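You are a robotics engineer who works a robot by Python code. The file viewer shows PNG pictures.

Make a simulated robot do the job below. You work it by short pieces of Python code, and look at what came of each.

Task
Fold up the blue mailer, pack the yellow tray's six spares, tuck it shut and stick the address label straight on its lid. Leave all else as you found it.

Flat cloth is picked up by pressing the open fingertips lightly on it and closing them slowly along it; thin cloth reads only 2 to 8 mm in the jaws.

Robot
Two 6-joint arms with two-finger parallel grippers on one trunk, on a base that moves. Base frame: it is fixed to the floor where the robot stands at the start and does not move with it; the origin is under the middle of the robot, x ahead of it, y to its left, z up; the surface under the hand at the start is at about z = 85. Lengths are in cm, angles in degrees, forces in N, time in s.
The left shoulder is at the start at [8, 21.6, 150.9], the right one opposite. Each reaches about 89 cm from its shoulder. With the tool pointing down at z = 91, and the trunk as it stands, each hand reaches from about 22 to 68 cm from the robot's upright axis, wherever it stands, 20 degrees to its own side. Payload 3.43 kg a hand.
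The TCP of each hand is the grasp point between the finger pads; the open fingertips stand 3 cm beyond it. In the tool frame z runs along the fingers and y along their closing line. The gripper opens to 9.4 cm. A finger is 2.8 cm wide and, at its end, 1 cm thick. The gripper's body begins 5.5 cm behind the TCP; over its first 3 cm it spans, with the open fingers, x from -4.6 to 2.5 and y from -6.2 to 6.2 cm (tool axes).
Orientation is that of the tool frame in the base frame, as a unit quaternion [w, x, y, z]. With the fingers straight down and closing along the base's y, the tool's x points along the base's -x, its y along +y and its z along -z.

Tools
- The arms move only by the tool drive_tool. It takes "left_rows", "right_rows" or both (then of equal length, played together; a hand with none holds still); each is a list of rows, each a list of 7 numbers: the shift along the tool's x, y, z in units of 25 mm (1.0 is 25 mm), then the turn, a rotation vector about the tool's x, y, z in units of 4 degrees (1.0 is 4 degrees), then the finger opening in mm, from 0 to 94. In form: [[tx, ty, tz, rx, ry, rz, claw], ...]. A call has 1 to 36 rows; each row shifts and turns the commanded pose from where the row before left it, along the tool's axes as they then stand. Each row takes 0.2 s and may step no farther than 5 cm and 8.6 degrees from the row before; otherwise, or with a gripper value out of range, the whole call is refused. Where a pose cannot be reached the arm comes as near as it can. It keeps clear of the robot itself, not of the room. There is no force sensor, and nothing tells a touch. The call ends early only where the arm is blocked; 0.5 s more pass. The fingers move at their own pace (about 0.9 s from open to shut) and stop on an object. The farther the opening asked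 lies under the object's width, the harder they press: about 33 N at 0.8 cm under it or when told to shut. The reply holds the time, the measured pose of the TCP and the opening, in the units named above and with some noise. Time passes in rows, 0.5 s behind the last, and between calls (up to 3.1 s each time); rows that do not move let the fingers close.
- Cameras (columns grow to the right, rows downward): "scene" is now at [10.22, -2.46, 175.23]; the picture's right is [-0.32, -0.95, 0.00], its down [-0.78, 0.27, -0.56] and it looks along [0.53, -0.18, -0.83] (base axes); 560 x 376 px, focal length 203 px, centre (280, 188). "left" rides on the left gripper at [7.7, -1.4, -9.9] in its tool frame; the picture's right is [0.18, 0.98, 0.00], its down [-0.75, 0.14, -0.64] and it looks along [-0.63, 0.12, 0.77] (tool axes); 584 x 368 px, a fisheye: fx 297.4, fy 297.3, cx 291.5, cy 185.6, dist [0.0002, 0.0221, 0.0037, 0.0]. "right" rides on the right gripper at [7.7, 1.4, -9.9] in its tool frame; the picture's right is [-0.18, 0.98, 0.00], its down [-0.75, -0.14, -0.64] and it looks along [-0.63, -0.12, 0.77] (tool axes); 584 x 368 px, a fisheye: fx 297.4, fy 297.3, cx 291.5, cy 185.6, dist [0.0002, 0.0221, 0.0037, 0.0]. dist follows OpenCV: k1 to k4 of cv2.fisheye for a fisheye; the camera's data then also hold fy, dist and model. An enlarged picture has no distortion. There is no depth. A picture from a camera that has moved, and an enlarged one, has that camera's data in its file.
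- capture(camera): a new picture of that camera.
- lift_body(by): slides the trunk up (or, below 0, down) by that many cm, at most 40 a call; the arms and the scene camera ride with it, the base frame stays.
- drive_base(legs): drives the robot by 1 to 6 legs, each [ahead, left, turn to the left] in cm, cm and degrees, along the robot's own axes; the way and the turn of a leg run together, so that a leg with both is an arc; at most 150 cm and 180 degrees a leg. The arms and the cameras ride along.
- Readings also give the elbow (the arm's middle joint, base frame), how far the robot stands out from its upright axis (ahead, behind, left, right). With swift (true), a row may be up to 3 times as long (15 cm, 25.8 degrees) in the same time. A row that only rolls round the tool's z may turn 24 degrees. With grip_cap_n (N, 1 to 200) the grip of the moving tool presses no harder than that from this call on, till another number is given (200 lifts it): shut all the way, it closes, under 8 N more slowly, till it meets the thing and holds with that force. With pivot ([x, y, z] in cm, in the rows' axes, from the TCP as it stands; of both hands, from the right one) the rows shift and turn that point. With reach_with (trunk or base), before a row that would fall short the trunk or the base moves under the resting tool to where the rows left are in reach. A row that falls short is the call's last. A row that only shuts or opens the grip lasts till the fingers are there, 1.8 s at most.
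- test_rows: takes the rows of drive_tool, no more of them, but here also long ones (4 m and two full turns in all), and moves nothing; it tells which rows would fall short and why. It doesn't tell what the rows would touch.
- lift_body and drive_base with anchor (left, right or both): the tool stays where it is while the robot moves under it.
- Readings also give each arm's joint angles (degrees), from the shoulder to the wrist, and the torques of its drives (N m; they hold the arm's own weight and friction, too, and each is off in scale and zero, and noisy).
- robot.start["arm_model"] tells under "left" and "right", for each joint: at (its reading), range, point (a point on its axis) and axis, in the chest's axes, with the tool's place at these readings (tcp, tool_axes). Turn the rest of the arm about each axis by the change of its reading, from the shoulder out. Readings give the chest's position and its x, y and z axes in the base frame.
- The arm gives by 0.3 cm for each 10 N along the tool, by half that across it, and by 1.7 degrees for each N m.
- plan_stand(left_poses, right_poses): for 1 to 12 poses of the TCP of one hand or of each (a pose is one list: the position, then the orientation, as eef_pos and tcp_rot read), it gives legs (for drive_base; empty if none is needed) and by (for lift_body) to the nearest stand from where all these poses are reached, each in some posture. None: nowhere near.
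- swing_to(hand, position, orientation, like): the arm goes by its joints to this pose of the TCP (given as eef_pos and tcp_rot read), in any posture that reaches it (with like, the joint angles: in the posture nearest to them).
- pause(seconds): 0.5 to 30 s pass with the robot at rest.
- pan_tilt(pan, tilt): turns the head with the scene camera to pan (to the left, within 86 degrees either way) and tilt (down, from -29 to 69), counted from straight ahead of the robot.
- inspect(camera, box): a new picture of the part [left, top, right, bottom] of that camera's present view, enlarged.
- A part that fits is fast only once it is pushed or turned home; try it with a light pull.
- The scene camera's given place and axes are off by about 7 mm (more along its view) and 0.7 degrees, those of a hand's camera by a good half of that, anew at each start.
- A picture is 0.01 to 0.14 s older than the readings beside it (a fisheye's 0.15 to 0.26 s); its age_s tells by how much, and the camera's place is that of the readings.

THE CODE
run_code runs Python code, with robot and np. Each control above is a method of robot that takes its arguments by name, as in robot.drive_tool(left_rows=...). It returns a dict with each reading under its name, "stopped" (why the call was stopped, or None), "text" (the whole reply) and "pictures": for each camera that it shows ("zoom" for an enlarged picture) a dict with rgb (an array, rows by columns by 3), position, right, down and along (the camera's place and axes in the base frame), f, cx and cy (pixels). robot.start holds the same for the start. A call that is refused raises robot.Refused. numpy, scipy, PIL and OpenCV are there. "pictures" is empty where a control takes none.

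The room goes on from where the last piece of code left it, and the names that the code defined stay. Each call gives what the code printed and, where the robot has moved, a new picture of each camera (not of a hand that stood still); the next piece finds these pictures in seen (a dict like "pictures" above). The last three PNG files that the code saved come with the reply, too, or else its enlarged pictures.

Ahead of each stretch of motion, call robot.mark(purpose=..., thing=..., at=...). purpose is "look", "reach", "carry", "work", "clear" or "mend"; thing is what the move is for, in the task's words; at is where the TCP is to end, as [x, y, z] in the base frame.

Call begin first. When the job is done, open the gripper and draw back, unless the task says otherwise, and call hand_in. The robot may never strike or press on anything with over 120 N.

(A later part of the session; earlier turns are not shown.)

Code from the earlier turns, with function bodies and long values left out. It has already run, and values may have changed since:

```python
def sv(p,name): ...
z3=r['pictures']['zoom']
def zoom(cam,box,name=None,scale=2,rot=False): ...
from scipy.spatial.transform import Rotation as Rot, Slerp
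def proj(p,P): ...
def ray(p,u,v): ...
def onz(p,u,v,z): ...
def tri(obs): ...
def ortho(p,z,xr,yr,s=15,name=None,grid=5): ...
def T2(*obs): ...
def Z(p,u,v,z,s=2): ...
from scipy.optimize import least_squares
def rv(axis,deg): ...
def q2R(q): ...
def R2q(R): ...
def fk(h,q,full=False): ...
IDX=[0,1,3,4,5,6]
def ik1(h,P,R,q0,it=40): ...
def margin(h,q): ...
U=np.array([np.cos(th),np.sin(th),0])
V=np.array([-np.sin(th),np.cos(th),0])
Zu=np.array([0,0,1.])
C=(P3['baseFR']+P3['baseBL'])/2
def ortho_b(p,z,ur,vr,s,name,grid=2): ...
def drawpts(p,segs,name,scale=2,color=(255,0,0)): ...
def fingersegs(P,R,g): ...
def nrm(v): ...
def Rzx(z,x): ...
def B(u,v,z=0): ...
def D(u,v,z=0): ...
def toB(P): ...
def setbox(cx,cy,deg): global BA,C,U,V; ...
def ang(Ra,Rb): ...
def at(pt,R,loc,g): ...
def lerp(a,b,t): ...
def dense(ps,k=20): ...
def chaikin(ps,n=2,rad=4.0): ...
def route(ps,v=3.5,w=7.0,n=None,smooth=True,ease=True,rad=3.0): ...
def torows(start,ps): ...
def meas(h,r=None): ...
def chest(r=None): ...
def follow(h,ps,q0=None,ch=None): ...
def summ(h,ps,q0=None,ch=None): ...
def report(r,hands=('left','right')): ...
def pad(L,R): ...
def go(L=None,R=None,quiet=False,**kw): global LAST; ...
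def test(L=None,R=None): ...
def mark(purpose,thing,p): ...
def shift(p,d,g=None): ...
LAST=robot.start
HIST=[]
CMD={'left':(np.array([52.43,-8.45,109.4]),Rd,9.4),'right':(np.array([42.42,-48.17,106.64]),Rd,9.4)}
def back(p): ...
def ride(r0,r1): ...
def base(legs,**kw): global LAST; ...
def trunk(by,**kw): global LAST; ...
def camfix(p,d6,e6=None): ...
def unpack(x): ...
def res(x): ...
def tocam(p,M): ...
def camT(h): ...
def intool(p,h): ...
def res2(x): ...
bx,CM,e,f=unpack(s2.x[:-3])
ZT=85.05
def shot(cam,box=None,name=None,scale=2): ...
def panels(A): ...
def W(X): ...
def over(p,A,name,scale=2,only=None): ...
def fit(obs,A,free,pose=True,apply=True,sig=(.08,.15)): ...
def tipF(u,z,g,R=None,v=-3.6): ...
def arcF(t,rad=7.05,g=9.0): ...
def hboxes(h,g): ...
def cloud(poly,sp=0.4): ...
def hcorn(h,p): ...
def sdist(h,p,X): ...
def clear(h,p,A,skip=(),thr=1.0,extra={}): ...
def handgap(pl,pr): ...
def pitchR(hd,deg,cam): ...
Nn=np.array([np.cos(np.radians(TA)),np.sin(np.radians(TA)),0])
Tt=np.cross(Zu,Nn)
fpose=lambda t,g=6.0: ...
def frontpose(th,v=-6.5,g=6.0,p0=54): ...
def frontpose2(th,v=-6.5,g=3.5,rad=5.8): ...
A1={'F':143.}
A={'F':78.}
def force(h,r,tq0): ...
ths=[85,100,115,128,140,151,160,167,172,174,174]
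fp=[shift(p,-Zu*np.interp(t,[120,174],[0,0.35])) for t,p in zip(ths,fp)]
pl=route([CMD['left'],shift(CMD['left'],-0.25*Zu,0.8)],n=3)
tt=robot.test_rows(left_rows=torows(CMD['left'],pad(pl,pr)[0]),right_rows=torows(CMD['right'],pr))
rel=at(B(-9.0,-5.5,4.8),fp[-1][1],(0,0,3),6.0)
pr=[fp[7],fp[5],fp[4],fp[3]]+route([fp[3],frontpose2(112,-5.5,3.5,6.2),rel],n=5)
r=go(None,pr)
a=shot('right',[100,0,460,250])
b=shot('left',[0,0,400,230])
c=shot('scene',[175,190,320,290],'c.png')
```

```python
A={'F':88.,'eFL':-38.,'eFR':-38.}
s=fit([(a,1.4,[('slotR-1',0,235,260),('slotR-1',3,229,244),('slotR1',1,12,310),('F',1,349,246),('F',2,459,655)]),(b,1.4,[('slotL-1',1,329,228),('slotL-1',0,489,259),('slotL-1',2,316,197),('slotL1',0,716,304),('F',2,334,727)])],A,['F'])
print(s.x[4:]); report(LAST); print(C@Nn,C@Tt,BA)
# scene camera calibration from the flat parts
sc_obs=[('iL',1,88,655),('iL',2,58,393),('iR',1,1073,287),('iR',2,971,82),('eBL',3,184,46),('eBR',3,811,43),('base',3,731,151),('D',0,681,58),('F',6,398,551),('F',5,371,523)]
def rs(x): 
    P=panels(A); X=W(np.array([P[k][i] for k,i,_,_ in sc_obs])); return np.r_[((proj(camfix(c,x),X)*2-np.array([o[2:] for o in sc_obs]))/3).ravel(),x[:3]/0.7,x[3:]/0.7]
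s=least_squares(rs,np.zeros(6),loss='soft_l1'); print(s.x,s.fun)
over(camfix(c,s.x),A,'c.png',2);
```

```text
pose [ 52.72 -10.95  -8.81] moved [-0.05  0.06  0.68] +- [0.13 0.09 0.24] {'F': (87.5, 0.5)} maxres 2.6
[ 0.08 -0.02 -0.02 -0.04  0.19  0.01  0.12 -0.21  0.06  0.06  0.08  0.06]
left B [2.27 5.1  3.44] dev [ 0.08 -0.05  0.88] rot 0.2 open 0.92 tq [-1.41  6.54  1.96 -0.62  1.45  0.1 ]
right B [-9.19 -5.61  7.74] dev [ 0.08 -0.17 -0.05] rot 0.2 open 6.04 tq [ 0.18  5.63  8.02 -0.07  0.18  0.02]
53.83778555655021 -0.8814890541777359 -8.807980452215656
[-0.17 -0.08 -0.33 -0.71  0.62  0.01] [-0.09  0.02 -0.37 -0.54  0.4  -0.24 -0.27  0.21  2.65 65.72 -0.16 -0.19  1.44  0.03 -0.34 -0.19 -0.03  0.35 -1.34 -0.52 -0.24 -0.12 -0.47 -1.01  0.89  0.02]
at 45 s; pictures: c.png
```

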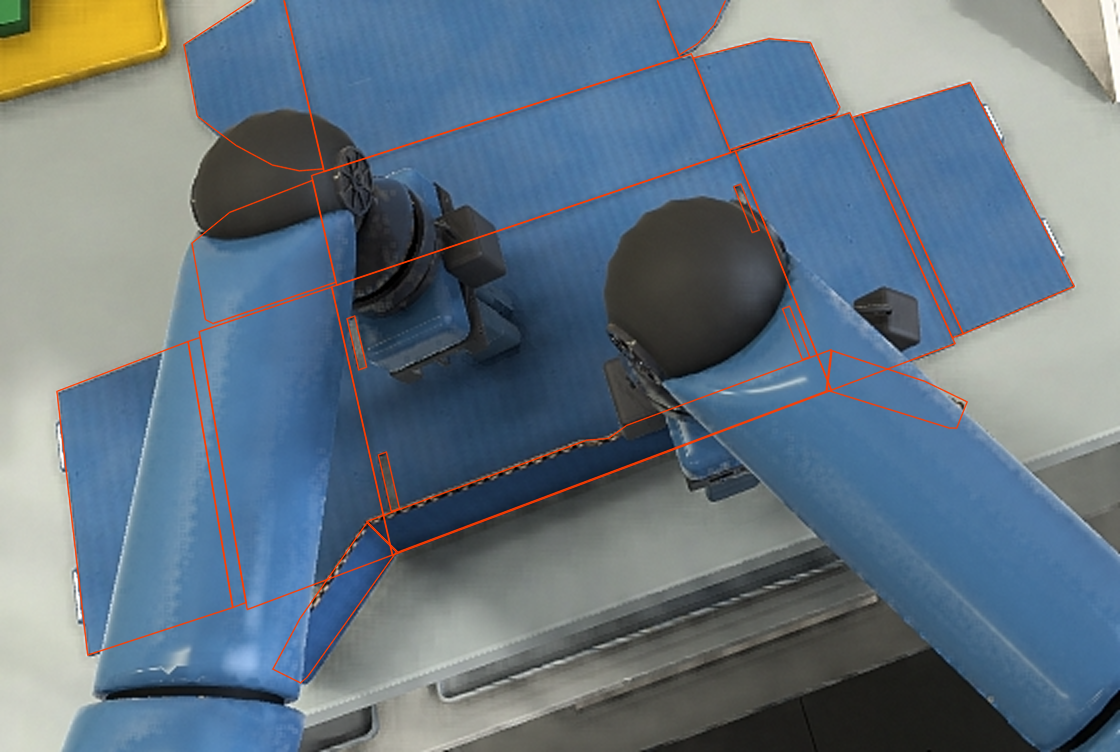

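```python
CM['scene']=s.x
airlib=r'''
def air(lift=0,yaw=0,al=0,du=0,dv=0,vg=-5.5,roll=0):
    """rigid move of the front wall about its crease point at v=vg"""
    H=B(-8.29,vg,0.08); R=rv(Zu,yaw)@rv(U,roll)@rv(V,-al); t=H+D(du,dv,lift)-R@H; return R,t
def mv(T,p): return (T[0]@p[0]+T[1],T[0]@p[1],p[2])
def comp(T1,T2): return T1[0]@T2[0],T1[0]@T2[1]+T1[1]
def baseT(T,dF):
    H=B(-8.29,0,0.08); R=rv(V,-dF); return comp(T,(R,H-R@H))
def inv(T): return T[0].T,-T[0].T@T[1]
def lidT(A):
    H1=B(8.29,0,.08); H2=B(16.1,0,.08); R1=rv(V,-A.get('B',0)); R2=rv(V,-A.get('D',0))
    return comp((R1,H1-R1@H1),(R2,H2-R2@H2))
def overT(p,A,T,name,scale=2,only=None):
    return drawpts(p,[W(np.r_[x,x[:1]])@T[0].T+T[1] for k,x in panels(A).items() if only is None or k in only],name,scale,(255,60,0))
def clearT(h,p,A,T,skip=(),thr=1.0):
    o=[x for x in clear(h,mv(inv(T),p),A,skip,thr) if not x.startswith('table')]
    return o+[x for x in clear(h,p,A,list(panels({})),thr)]
'''
open('airlib.py','w').write(airlib); exec(airlib)
F0=87.5
Rg=pitchR(U,F0,-V); tF=np.radians(F0)
gripR=at(B(-8.29,-5.5,0.08)+2.3*D(-np.cos(tF),0,np.sin(tF)),Rg,(0,0,3),0.0)
gripL=at(B(19.6,10.0,0.08),Rzx(-V,U),(0,0,3),0.0)
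print(clear('left',gripL,{},thr=1.2))
for yaw in (10,20,28):
  for dF in (-12,-30):
    T=air(10,yaw,15,-2,0); TBs=baseT(T,dF); Aa={'B':-5 if dF>-20 else 0,'D':-3}
    gl=mv(comp(TBs,lidT(Aa)),gripL); print('yaw',yaw,dF,'grip n,t,z',gl[0]@Nn,gl[0]@Tt,gl[0][2]-ZT)
    stb=(gl[0]-gl[1][:,2]*9,gl[1],9.4)
    summ('left',route([CMD['left'],shift(CMD['left'],D(0,8,12)),stb,gl]))
  summ('right',route([CMD['right'],gripR,mv(T,gripR)]))
```

```text
['D/f+ -0.08', 'eBL/dark 0.16', 'wL/f+ -0.08', 'table/rail -5.12']
yaw 10 -12 grip n,t,z 67.14277571864675 17.14679774624463 10.370119985644664
left 21 rows err 3.14 margin -36@18 dq 18 elbowz 111 wristz 98 minJ6 86 q@ [  23.   31.   27.   84.  -99. -208.] qend [  19.   31.   27.   86.  -96. -208.]
yaw 10 -30 grip n,t,z 66.20218777549861 16.947006532064304 2.6858440096371936
left 20 rows err 8.58 margin -41@17 dq 42 elbowz 111 wristz 94 minJ6 85 q@ [  23.   38.    2.   80.  -97. -213.] qend [  19.   38.    2.   84.  -94. -212.]
right 6 rows err 0.01 margin 17@5 dq 8 elbowz 111 wristz 112 minJ6 96 q@ [-35. -18. 130.  -7. -96. -69.] qend [-35. -18. 130.  -7. -96. -69.]
yaw 20 -12 grip n,t,z 62.64013571281242 20.846915558583234 10.37011998564465
left 21 rows err 0.01 margin -34@18 dq 12 elbowz 111 wristz 95 minJ6 85 q@ [  30.   22.   37.   86.  -97. -206.] qend [  26.   21.   38.   88.  -93. -205.]
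yaw 20 -30 grip n,t,z 61.74853079426662 20.486828239611565 2.6858440096371936
left 20 rows err 4.55 margin -44@17 dq 35 elbowz 111 wristz 91 minJ6 83 q@ [  31.   34.    2.   82.  -95. -216.] qend [  26.   34.    2.   87.  -92. -216.]
right 7 rows err 0.01 margin 17@6 dq 6 elbowz 111 wristz 112 minJ6 94 q@ [-31. -19. 130.  -3. -94. -81.] qend [-31. -19. 130.  -3. -94. -81.]
yaw 28 -12 grip n,t,z 58.61747251846139 23.20815078462562 10.370119985644664
left 20 rows err 0.00 margin -28@17 dq 10 elbowz 111 wristz 95 minJ6 83 q@ [  37.   10.   56.   87.  -97. -200.] qend [  32.    9.   56.   89.  -92. -199.]
yaw 28 -30 grip n,t,z 57.784659106490246 22.727480389343953 2.6858440096371936
left 20 rows err 1.16 margin -50@18 dq 32 elbowz 111 wristz 89 minJ6 81 q@ [  34.   33.    2.   87.  -92. -222.] qend [  32.   30.    2.   88.  -91. -220.]
right 8 rows err 0.01 margin 17@7 dq 5 elbowz 111 wristz 112 minJ6 94 q@ [-29. -19. 130.   0. -94. -91.] qend [-29. -19. 130.   0. -94. -91.]
at 45 s; pictures: none, as the robot has not moved
```

```python
VG=-3.5
gripR=at(B(-8.29,VG,0.08)+2.3*D(-np.cos(tF),0,np.sin(tF)),Rg,(0,0,3),0.0)
pr=route([CMD['right'],shift(gripR,0*Zu,2.0)],n=5)+[gripR]*4
stb=(B(9,33,19),pitchR(rv(Zu,22)@-V,45,Zu),9.4)
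pl=route([CMD['left'],shift(CMD['left'],D(0,2.5,7),3),stb],n=12)
T1=air(10,22,14,-1.5,0,VG); pr2=route([gripR,mv(T1,gripR)],n=8)
summ('left',pl); summ('right',pr+pr2); print([round(handgap(a,b),1) for a,b in zip(*pad(pl,pr+pr2))]); print(clearT('left',stb,A,T1,thr=4))
test(pl,pr+pr2)
mark('carry','blue mailer',pr2[-1][0]); r=go(pl,pr+[gripR]+pr2,grip_cap_n=200)
A['F']=F0
c=shot('scene',[165,150,325,290]); overT(c,A,T1,'c.png',2);
b=shot('left',[0,0,584,260]); overT(b,A,T1,'b.png',1.6);
```

```text
left 12 rows err 0.01 margin -92@11 dq 20 elbowz 111 wristz 110 minJ6 90 q@ [  32.   17.   89.   47. -107. -264.] qend [  32.   17.   89.   47. -107. -264.]
right 17 rows err 0.01 margin 18@0 dq 4 elbowz 111 wristz 111 minJ6 95 q@ [-30.  -9. 109.  -2. -97. -62.] qend [-34. -15. 128.  -3. -96. -80.]
[6.7, 8.7, 10.7, 11.9, 14.0, 16.8, 18.9, 21.0, 23.2, 25.4, 27.9, 29.7, 30.3, 30.8, 31.2, 31.7, 31.9]
['eBL/f+ 3.86', 'wL/f- 2.01']
left hand would fall short: row 7, 8, 9, 10, 11, 12, 13, 14, 15, 16, 17 (row 7: joint 6 at its end (1 is at the shoulder); short by 1.6 cm and 9.0 degrees; another posture of the arm reaches the last pose; with reach_with the robot looks for a place from which the rows are in reach)
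Traceback (most recent call last):
  File "code46", line 9, in <module>
    mark('carry','blue mailer',pr2[-1][0]); r=go(pl,pr+[gripR]+pr2,grip_cap_n=200)
                                              ~~^^^^^^^^^^^^^^^^^^^^^^^^^^^^^^^^^^
Refused: row 2 steps farther than a row can; nothing moved
at 45 s; pictures: scene
```

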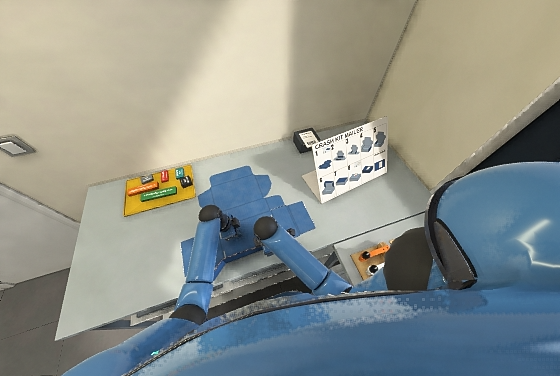

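```python
_go=go
def ok(L=None,R=None):
    L,R=pad(L,R); a={}
    n=len(L or R); ix=sorted(set(np.linspace(0,n-1,min(n,36)).round().astype(int)))
    for h,x in (('left',L),('right',R)):
        if x:
            a[h+'_rows']=torows(CMD[h],[x[i] for i in ix])
            rr=np.array(torows(CMD[h],x)); ms=np.linalg.norm(rr[:,:3],axis=1).max()*2.5; mr=np.linalg.norm(rr[:,3:6],axis=1).max()*4
            if ms>4.99 or mr>8.58: print(h,'step too large',ms,mr,int(np.linalg.norm(rr[:,3:6],axis=1).argmax())); return False
    t=robot.test_rows(**a)['text']
    if 'every row' not in t: print(t[:330]); return False
    return True
def go(L=None,R=None,**kw):
    if not ok(L,R): raise RuntimeError('not sent')
    return _go(L,R,**kw)
stb=(B(8,34,21),pitchR(rv(Zu,22)@-V,40,Zu),9.4)
mid=(B(4,19,17),pitchR(rv(Zu,22)@-V,62,-U),6)
pl=route([CMD['left'],shift(CMD['left'],D(0,2.5,7),3),mid,stb],w=8.2)
pr=route([CMD['right'],shift(gripR,0*Zu,2.0)],n=5)+[gripR]*9
pr2=route([gripR,mv(T1,gripR)],n=len(pl)-len(pr))
summ('left',pl); summ('right',pr+pr2); print([round(handgap(a,b),1) for a,b in zip(*pad(pl,pr+pr2))]); print(clearT('left',stb,A,T1,thr=4),[clear('left',p,A,thr=1.5) for p in pl[:8]])
mark('carry','blue mailer',pr2[-1][0]); r=go(pl,pr+pr2,grip_cap_n=200)
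A['F']=F0
c=shot('scene',[165,150,325,290]); overT(c,A,T1,'c.png',2);
b=shot('left',[0,0,584,260]); overT(b,A,T1,'b.png',1.6);
```

```text
left 28 rows err 0.01 margin 4@21 dq 7 elbowz 111 wristz 109 minJ6 87 q@ [  27.   13.   96.   45. -111.   60.] qend [  35.   17.   90.   53. -109.   96.]
right 28 rows err 0.01 margin 18@0 dq 2 elbowz 111 wristz 111 minJ6 95 q@ [-30.  -9. 109.  -2. -97. -62.] qend [-34. -15. 128.  -3. -96. -81.]
[6.6, 6.4, 7.5, 7.4, 7.9, 8.9, 10.1, 11.3, 12.0, 12.8, 13.4, 14.1, 14.9, 15.8, 17.0, 18.6, 19.5, 20.5, 22.0, 24.0, 25.9, 27.6, 28.6, 29.4, 30.2, 31.0, 31.7, 32.1]
['wL/f- 3.03'] [['base/f+ 0.44', 'table/f+ 0.59'], [], [], [], [], [], [], []]
left B [ 8.06 33.95 20.75] dev [ 0.06 -0.05 -0.25] rot 0.2 open 9.25 tq [-2.56 13.13  7.61  0.85  0.22  0.13]
right B [-11.11  -4.14  15.05] dev [ 0.08 -0.07 -0.11] rot 0.3 open 0.69 tq [-0.1   3.87  8.83  0.4   0.81 -0.22]
at 51 s; pictures: scene, right, left, c.png, b.png
```

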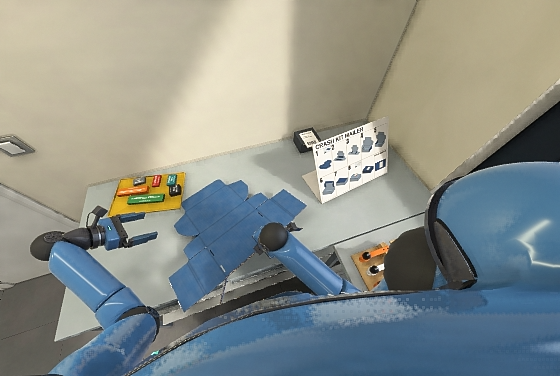

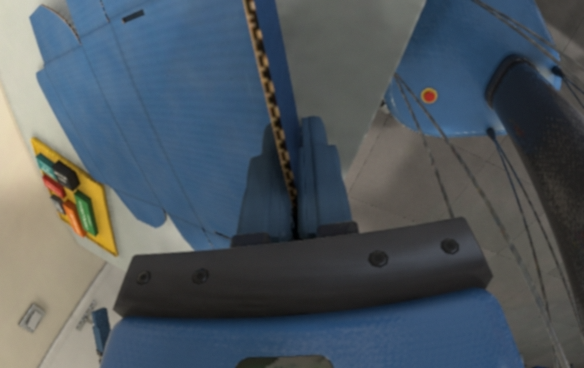

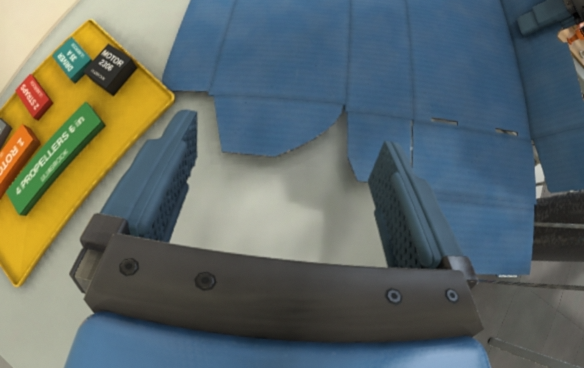

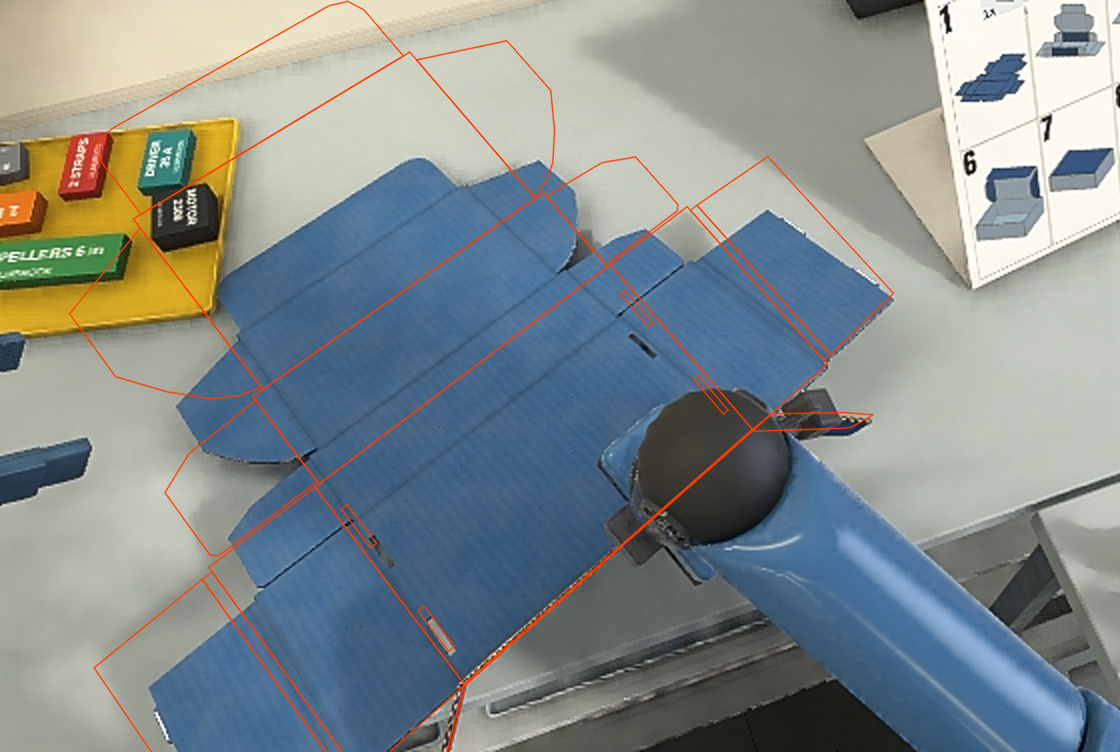

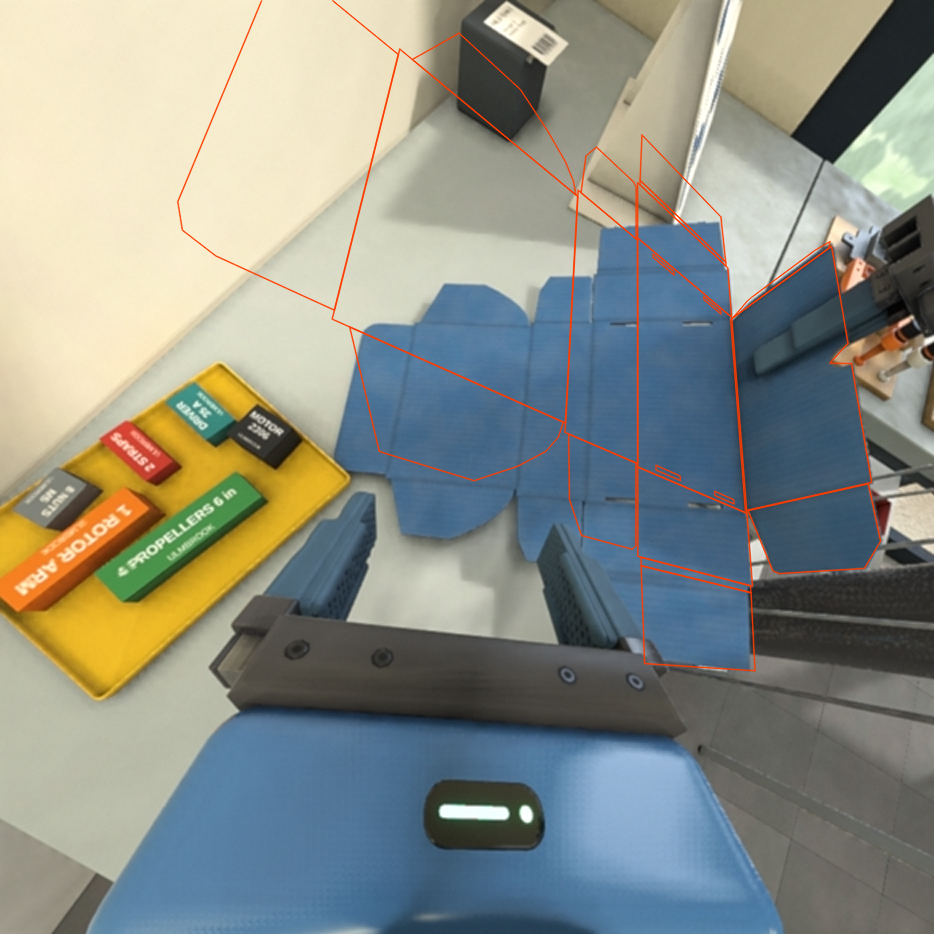

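```python
z3c=camfix(z3,CM['scene'])
print('tray then',[Z(z3c,u,v,86.3,1)[:2] for u,v in [(78,295),(468,252),(462,76),(112,105)]])
t2=shot('scene',[100,160,200,230],'a.png',2)
t3=shot('left',[100,30,240,170],'b.png',1.5)
def fitT(obs,A,free,T,sigT=(.15,1.0)):
    n=len(free); H=T[0]@B(-8.29,VG,3)+T[1]
    def mk(x):
        a=dict(A); a.update(zip(free,x[6:6+n])); R=Rot.from_rotvec(np.radians(x[3:6])).as_matrix(); Tw=comp((R,H-R@H+x[:3]),T)
        return a,baseT(Tw,a['F']-F0)
    def rs(x):
        a,Tb=mk(x); P=panels(a); o=[]
        for j,(p,sc,ob) in enumerate(obs):
            e=x[6+n+6*j:12+n+6*j]; X=W(np.array([P[k][i] for k,i,_,_ in ob]))@Tb[0].T+Tb[1]
            o+=list(((proj(camfix(p,e),X)*sc-np.array([b[2:] for b in ob]))/2.5).ravel())+list(e[:3]/.1)+list(e[3:]/.15)
        return np.r_[o,x[:3]/sigT[0],x[3:6]/sigT[1]]
    s=least_squares(rs,np.r_[np.zeros(6),[A.get(k,0.) for k in free],np.zeros(6*len(obs))],loss='soft_l1'); a,Tb=mk(s.x)
    print('slip',s.x[:6],{k:round(float(a[k]),1) for k in free},'maxres %.1f'%np.abs(s.fun).max()); return a,Tb
Aa,Tb=fitT([(c,2,[('iL',2,150,688),('iR',1,894,299),('iR',2,769,210),('base',3,618,317),('base',2,353,519),('base',1,464,684),('D',0,560,272),('D',3,316,450),('D',1,468,184),('D',2,236,340),('wL',5,176,407),('wR',5,540,161),('eBL',3,227,541),('eBR',3,649,229)]),
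 (b,1.6,[('iL',1,752,668),('iR',1,719,222),('iR',2,601,229),('F',5,872,484),('F',1,831,243),('F',6,748,511),('F',0,732,319),('wL',5,402,536),('wL',4,447,538),('wR',5,443,284),('wR',4,485,285),('D',3,515,491),('D',0,530,326),('D',2,386,478)])],dict(A,F=60,B=-5),['F','B','D','oL','oR','wL','wR'],T1)
P=panels(Aa); print({k:(W(P[k][i])@Tb[0].T+Tb[1])[2].round(1)-ZT for k,i in [('base',1),('base',2),('D',3),('wL',4),('D',2),('T',5),('T',2),('iL',2),('iR',2)]})
overT(b,Aa,Tb,'c.png',1.6);
```

```text
tray then [array([89.3 , 35.75]), array([83.21,  3.51]), array([104.51,   0.09]), array([111.28,  32.11])]
slip [-0.01  0.02  0.04 -0.04  0.27 -0.25] {'F': 59.4, 'B': 1.8, 'D': -0.4, 'oL': 0.4, 'oR': -0.4, 'wL': 4.3, 'wR': 3.1} maxres 2.3
{'base': np.float64(6.049999999999997), 'D': np.float64(0.75), 'wL': np.float64(3.3500000000000085), 'T': np.float64(-0.75), 'iL': np.float64(6.3500000000000085), 'iR': np.float64(6.150000000000006)}
at 51 s; pictures: a.png, b.png, c.png
```

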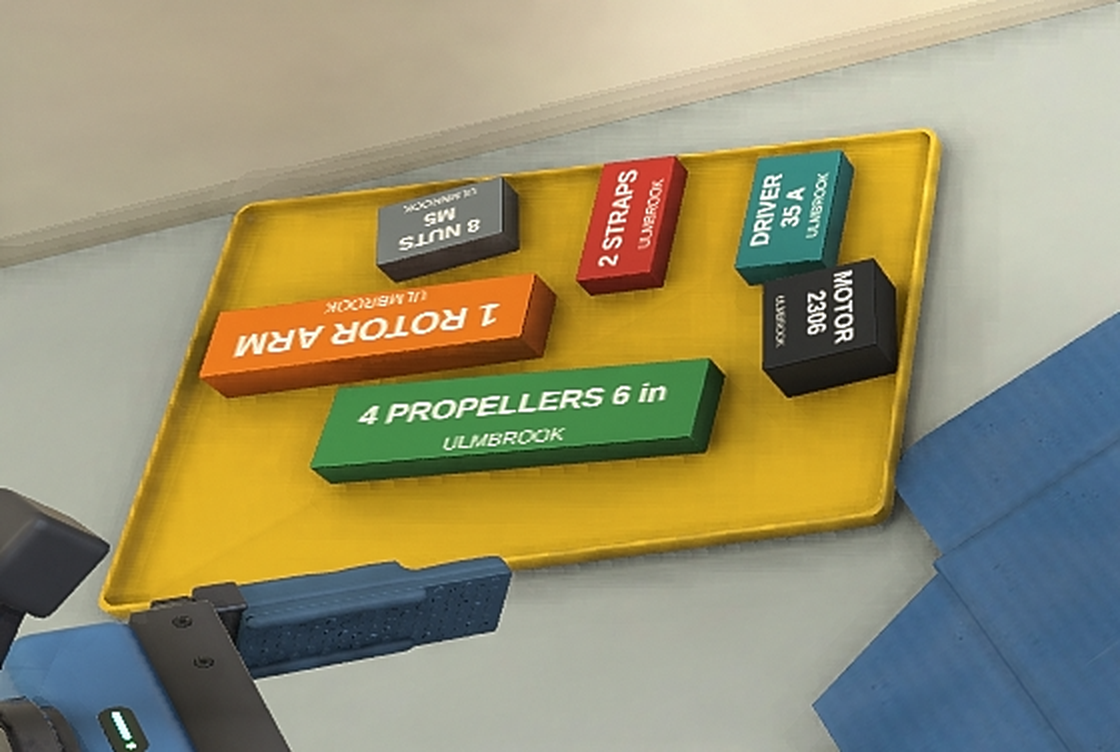

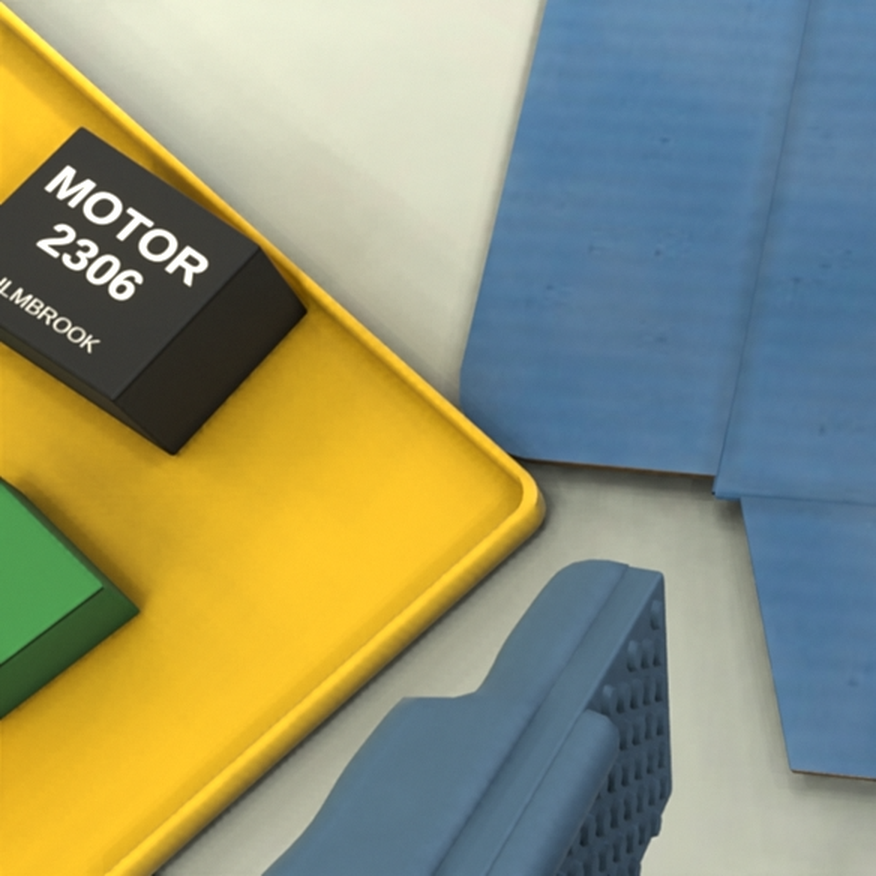

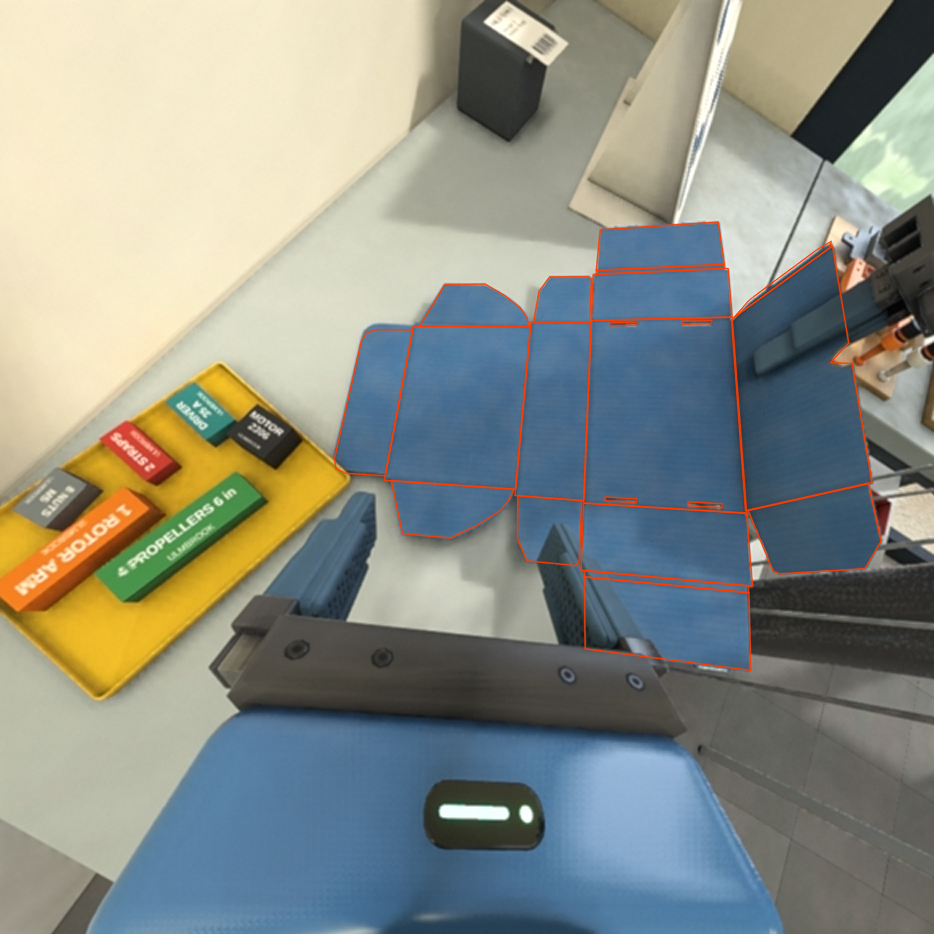

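```python
print('tray now',[Z(t2,u,v,86.3)[:2] for u,v in [(103,606),(893,510),(936,132),(237,205)]])
a=shot('right',[220,80,380,250],'a.png',1.3)
DISP_L=b
gripL=at(B(19.8,10.3,0.08),Rzx(-V,U),(0,0,3),0.0)
for lift,yaw,du in ((11,22,-4),(12,20,-5),(12,22,-3)):
    T2=air(lift,yaw,14,du,0,VG); 
    sl=np.degrees(np.arcsin((lift-0.6)/47)); Ab=dict(A,F=F0-14-sl-1.2,B=1.8,D=0,T=5,wL=4,wR=3); Tb2=baseT(T2,Ab['F']-F0)
    gl=mv(comp(Tb2,lidT(Ab)),gripL); ax=gl[1][:,0]; Rp=rv(ax,10); Rp=Rp if (Rp@gl[1][:,2])[2]<0 else Rp.T
    tip=gl[0]+3*gl[1][:,2]; gin=at(tip+1.0*Zu,Rp@gl[1],(0,0,3),7.0); pre=shift(gin,-gin[1][:,2]*7)
    pl=route([CMD['left'],pre,gin],w=8); print(lift,yaw,du,tip[2]-ZT,clearT('left',gin,Ab,Tb2,thr=2)); summ('left',pl); summ('right',route([CMD['right'],mv(T2,gripR)]))
```

```text
tray now [array([92.63, 41.87]), array([80.7, 11.5]), array([100.61,   4.12]), array([112.61,  34.35])]
11 22 -4 4.644209132153506 ['eBL/dark 0.35', 'wL/rail 0.82', 'table/f-u 0.97']
left 16 rows err 0.01 margin 5@2 dq 5 elbowz 113 wristz 95 minJ6 91 q@ [  35.   17.   84.   55. -110.  109.] qend [ 28.  17.  44.  78. -91. 162.]
right 3 rows err 0.00 margin 15@2 dq 2 elbowz 111 wristz 120 minJ6 97 q@ [-38. -19. 132.  -4. -97. -77.] qend [-38. -19. 132.  -4. -97. -77.]
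12 20 -5 5.047790372553848 ['eBL/dark 0.33', 'wL/rail 0.83', 'table/f-u 1.37']
left 16 rows err 0.01 margin 5@2 dq 6 elbowz 113 wristz 95 minJ6 92 q@ [  35.   17.   84.   55. -110.  109.] qend [ 27.  17.  45.  78. -92. 164.]
right 3 rows err 0.00 margin 12@2 dq 2 elbowz 111 wristz 121 minJ6 97 q@ [-40. -19. 135.  -5. -99. -73.] qend [-40. -19. 135.  -5. -99. -73.]
12 22 -3 5.047790372553848 ['eBL/dark 0.33', 'wL/rail 0.83', 'table/f-u 1.37']
left 16 rows err 0.01 margin 5@1 dq 6 elbowz 113 wristz 95 minJ6 91 q@ [  35.   17.   87.   54. -110.  103.] qend [ 28.  18.  43.  79. -91. 164.]
right 3 rows err 0.01 margin 14@2 dq 2 elbowz 111 wristz 121 minJ6 97 q@ [ -37.  -17.  133.   -4. -100.  -78.] qend [ -37.  -17.  133.   -4. -100.  -78.]
at 51 s; pictures: a.png
```

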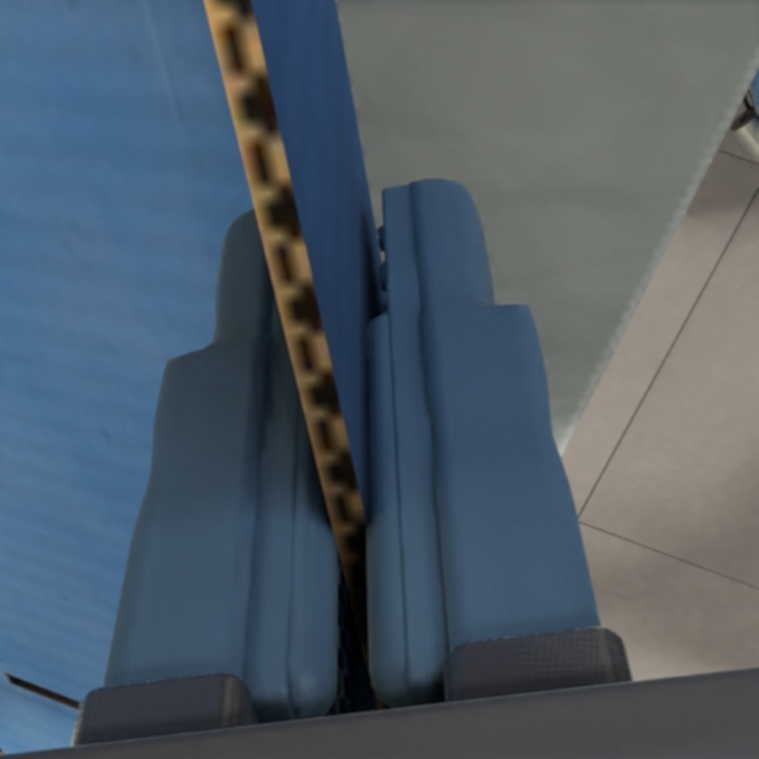

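```python
TRAY0=np.array([[89.3,35.75],[83.21,3.51],[104.51,0.09],[111.28,32.11]])
def wingT(w,s=1):
    H=B(0,s*11.76,.08); R=rv(U*s,w); return R,H-R@H
gripL=at(B(20.1,10.5,0.08),Rzx(-V,U),(0,0,3),0.0)
KF=np.array([[11.5,21,-4,0,14,-13,7,0,13],[7.5,18,-3.5,1,14,-6,32,0,14],[2,11,-2,2.5,15,0,65,0,16],[0,3,-.5,4,18,0,95,-3,18],[0,0,0,4,22,0,118,-9,18],[0,0,0,4,26,0,138,-15,18]])
def state(k):
    lift,yaw,du,dv,al,sl,Bk,Dl,w=k; T=air(lift,yaw,al,du,dv,VG); a=dict(A,F=F0+sl-al,B=Bk,D=Dl,wL=w); Tb=baseT(T,sl-al)
    return a,Tb,mv(T,gripR),mv(comp(comp(Tb,lidT(a)),wingT(w)),gripL)
from scipy.interpolate import PchipInterpolator
kf=PchipInterpolator(KF[:,6],KF); Bs=np.r_[7,9,13,np.arange(19,136,6.2),137,138]
ST=[state(kf(b)) for b in Bs]
a0,Tb0,r0,g0=ST[0]; gin=shift(g0,0*Zu,6.5); pre=shift(gin,-gin[1][:,2]*7.5)
pl=route([CMD['left'],shift(pre,2*Zu),pre,gin],w=8); pr=route([CMD['right'],r0],n=6)
Anow=dict(a0,B=1.8,wL=4); print('in',clearT('left',gin,Anow,Tb0,thr=2)); print([clearT('left',p,Anow,Tb0,thr=1.0) for p in pl])
o=summ('left',pl+[s[3] for s in ST]); summ('right',pr+[s[2] for s in ST]); print([round(x['q'][3]) for x in o])
for b_,s in list(zip(Bs,ST))[::3]+[(138,ST[-1])]: print(b_,clearT('left',s[3],s[0],s[1],skip=('wL','D'),thr=1.5),clearT('right',s[2],s[0],s[1],skip=('F',),thr=2),round(handgap(s[3],s[2]),1))
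print(ok(pl+[s[3] for s in ST],pad(pl,pr)[1]+[s[2] for s in ST]))
```

```text
in ['eBL/dark 0.92', 'wL/rail 0.85']
[[], [], [], [], [], [], [], [], [], [], [], [], [], ['wL/f- 0.75'], [], [], ['eBL/dark 0.92', 'wL/rail 0.85']]
left 41 rows err 0.01 margin 5@2 dq 8 elbowz 111 wristz 90 minJ6 86 q@ [  35.   17.   85.   56. -110.  109.] qend [  26.   10.   43.   93. -103.   22.]
right 30 rows err 0.01 margin 14@5 dq 3 elbowz 111 wristz 108 minJ6 73 q@ [-38. -18. 133.  -4. -99. -76.] qend [-52. -15. 106. -23. -73. -36.]
[90, 87, 85, 82, 80, 77, 74, 72, 69, 67, 64, 61, 59, 54, 52, 50, 50, 50, 52, 55, 59, 63, 66, 69, 71, 72, 72, 72, 71, 69, 66, 64, 62, 60, 58, 56, 54, 51, 48, 44, 43]
7.0 ['eBL/dark 0.86'] [] 29.8
19.0 ['eBL/dark 0.86'] [] 29.1
37.599999999999994 ['eBL/dark 0.87'] [] 26.4
56.199999999999996 ['eBL/dark 0.88'] [] 23.3
74.8 ['eBL/dark 0.90'] [] 20.6
93.39999999999999 ['eBL/dark 0.92'] ['table/f+ 1.90'] 18.3
111.99999999999999 ['eBL/dark 0.94'] ['table/f+ 1.79'] 15.9
130.6 ['eBL/dark 0.94', 'iL/wrist 0.47', 'table/wrist -0.51'] ['table/f+ 1.68'] 14.3
138 ['eBL/dark 0.94', 'oL/dark 1.45', 'sL/dark 1.31', 'iL/wrist -0.67', 'table/wrist -2.16'] ['table/f+ 1.62'] 13.8
True
at 51 s; pictures: scene
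```

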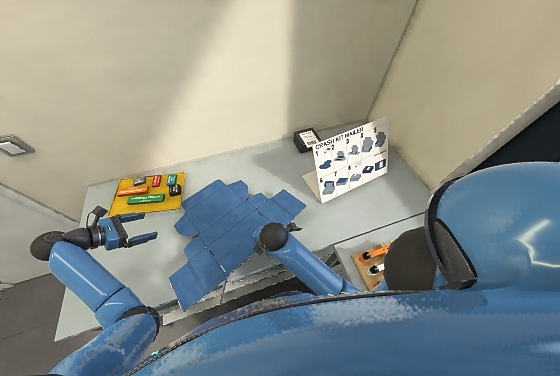

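```python
KF[:,8]=[13,14,16,15,6,-2]; kf=PchipInterpolator(KF[:,6],KF); ST=[state(kf(b)) for b in Bs]
o=summ('left',pl+[s[3] for s in ST]); print([round(x['q'][3]) for x in o][-12:])
for b_,s in list(zip(Bs,ST))[-7::2]: print(b_,clearT('left',s[3],s[0],s[1],skip=('wL','D'),thr=2))
mark('reach','blue mailer, lid',gin[0]); r=go(pl,pr)
b=shot('left',[100,0,484,260]); overT(b,Anow,Tb0,'b.png',1.4);
c=shot('scene',[130,170,310,300]); overT(c,Anow,Tb0,'c.png',2);
```

```text
left 41 rows err 0.01 margin 5@2 dq 8 elbowz 111 wristz 94 minJ6 85 q@ [  35.   17.   85.   56. -110.  109.] qend [  23.   17.   43.   77. -109.   24.]
[68, 65, 62, 59, 57, 53, 49, 47, 45, 44, 43, 43]
105.79999999999998 ['eBL/dark 0.85']
118.19999999999999 ['eBL/dark 0.79']
130.6 ['eBL/dark 0.75']
138.0 ['eBL/dark 0.74']
left B [ 7.65 22.18  7.06] dev [-0.07 -0.17  0.05] rot 0.3 open 6.44 tq [-3.26 11.34  6.34  1.06 -0.23  0.15]
right B [-13.69  -4.11  16.49] dev [ 0.   -0.07 -0.17] rot 1.1 open 0.69 tq [-0.46  3.24  8.76  0.72  0.86 -0.28]
at 56 s; pictures: scene, right, left, b.png, c.png
```

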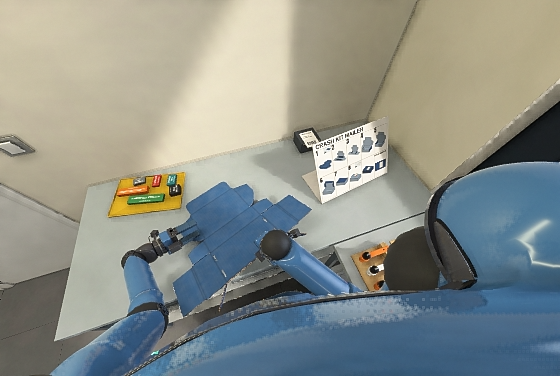

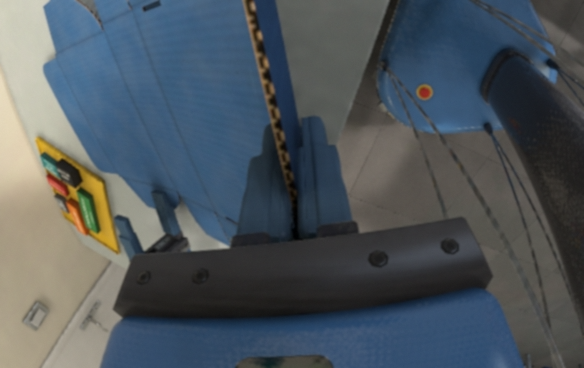

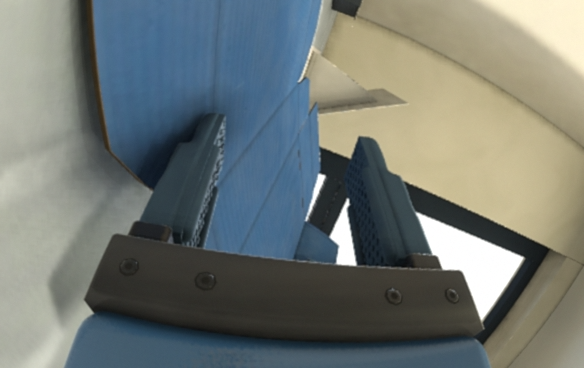

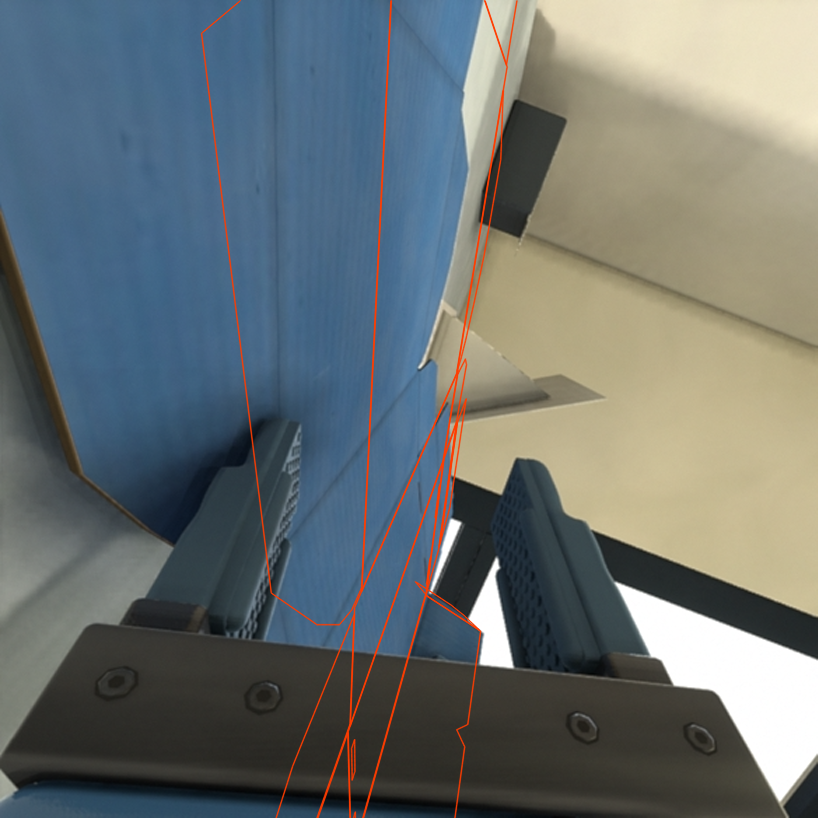

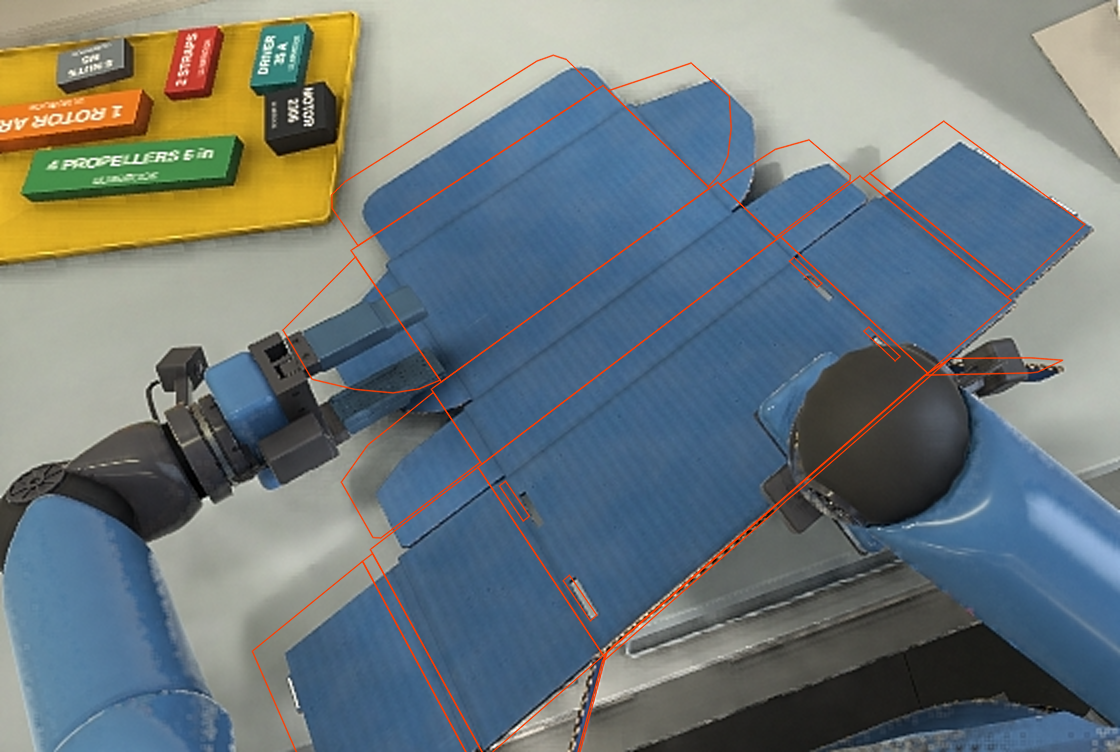

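```python
T2=air(11.5,21,14,-4,0,VG)
Aa,Tb=fitT([(c,2,[('iL',2,287,653),('iR',1,1092,229),('iR',2,961,142),('base',3,794,259),('base',2,504,479),('base',1,604,654),('D',0,733,211),('D',3,467,404),('D',1,626,104),('D',2,386,268),('wR',5,714,80),('wR',4,752,117),('eBL',3,377,495),('eBR',3,828,165),('T',2,583,67),('T',5,363,212)]),
 (b,1.4,[('wL',4,80,470),('F',1,481,632),('D',1,463,95)])],dict(A,F=55,B=5),['F','B','D','T','oL','oR','wL','wR'],T2)
P=panels(Aa); print([(k,i,round(float((W(P[k][i])@Tb[0].T+Tb[1])[2]-ZT),1)) for k,i in [('base',1),('base',2),('D',3),('wL',4),('wL',5),('D',2),('T',5),('T',2),('iL',2),('iR',2)]])
print(clearT('left',CMD['left'],Aa,Tb,thr=1.5)); overT(b,Aa,Tb,'b.png',1.4);
```

```text
slip [-0.03 -0.12 -0.06 -2.13 -0.01 -1.58] {'F': 51.5, 'B': 6.4, 'D': 6.9, 'T': 0.1, 'oL': 0.6, 'oR': -0.2, 'wL': -0.9, 'wR': 1.7} maxres 2.7
[('base', 1, 11.0), ('base', 2, 4.7), ('D', 3, 2.6), ('wL', 4, 1.2), ('wL', 5, 0.3), ('D', 2, 0.1), ('T', 5, -0.9), ('T', 2, -0.2), ('iL', 2, 4.6), ('iR', 2, 6.5)]
['D/f- 1.03', 'wL/f- 0.28']
at 56 s; pictures: b.png
```

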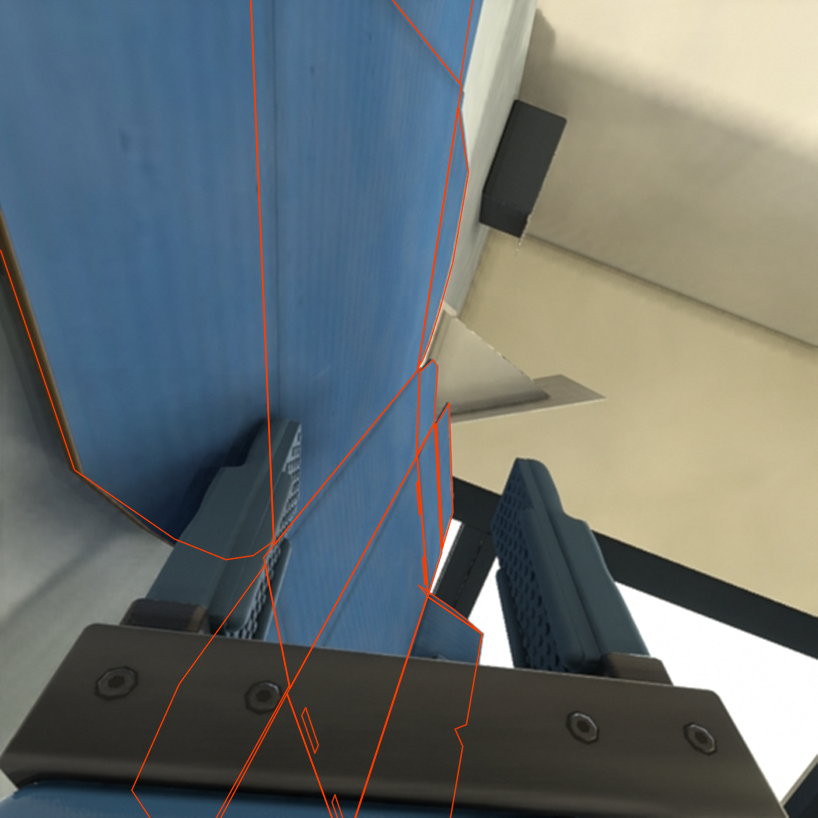

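```python
hd=nrm(gin[1][:,2]*[1,1,0]); 
low=shift(gin,np.array([0,0,4.75+ZT-(gin[0]+3*gin[1][:,2])[2]])); lowpre=shift(low,-hd*8.5)
print(clear('left',low,{},list(panels({})),1.5))
pl=route([CMD['left'],shift(gin,-hd*8.3+0.3*Zu),lowpre],rad=0.7)
mark('mend','blue mailer, lid',lowpre[0]); r=go(pl,None); report(r,['right'])
b=shot('left',[100,0,484,260]); overT(b,Anow,Tb0,'b.png',1.4);
c=shot('scene',[130,170,310,300]); overT(c,Anow,Tb0,'c.png',2);
```

```text
['table/f- 0.49']
left B [ 4.98 30.25  5.51] dev [ 0.11 -0.1   0.09] rot 0.2 open 6.45 tq [-2.3  13.54  5.85  0.91 -0.59  0.16]
right B [-13.7   -4.09  16.51] dev [-0.01 -0.05 -0.15] rot 0.1 open 0.69 tq [ 0.03  3.01  8.01 -0.19  0.55  0.07]
at 57 s; pictures: scene, left, b.png, c.png
```

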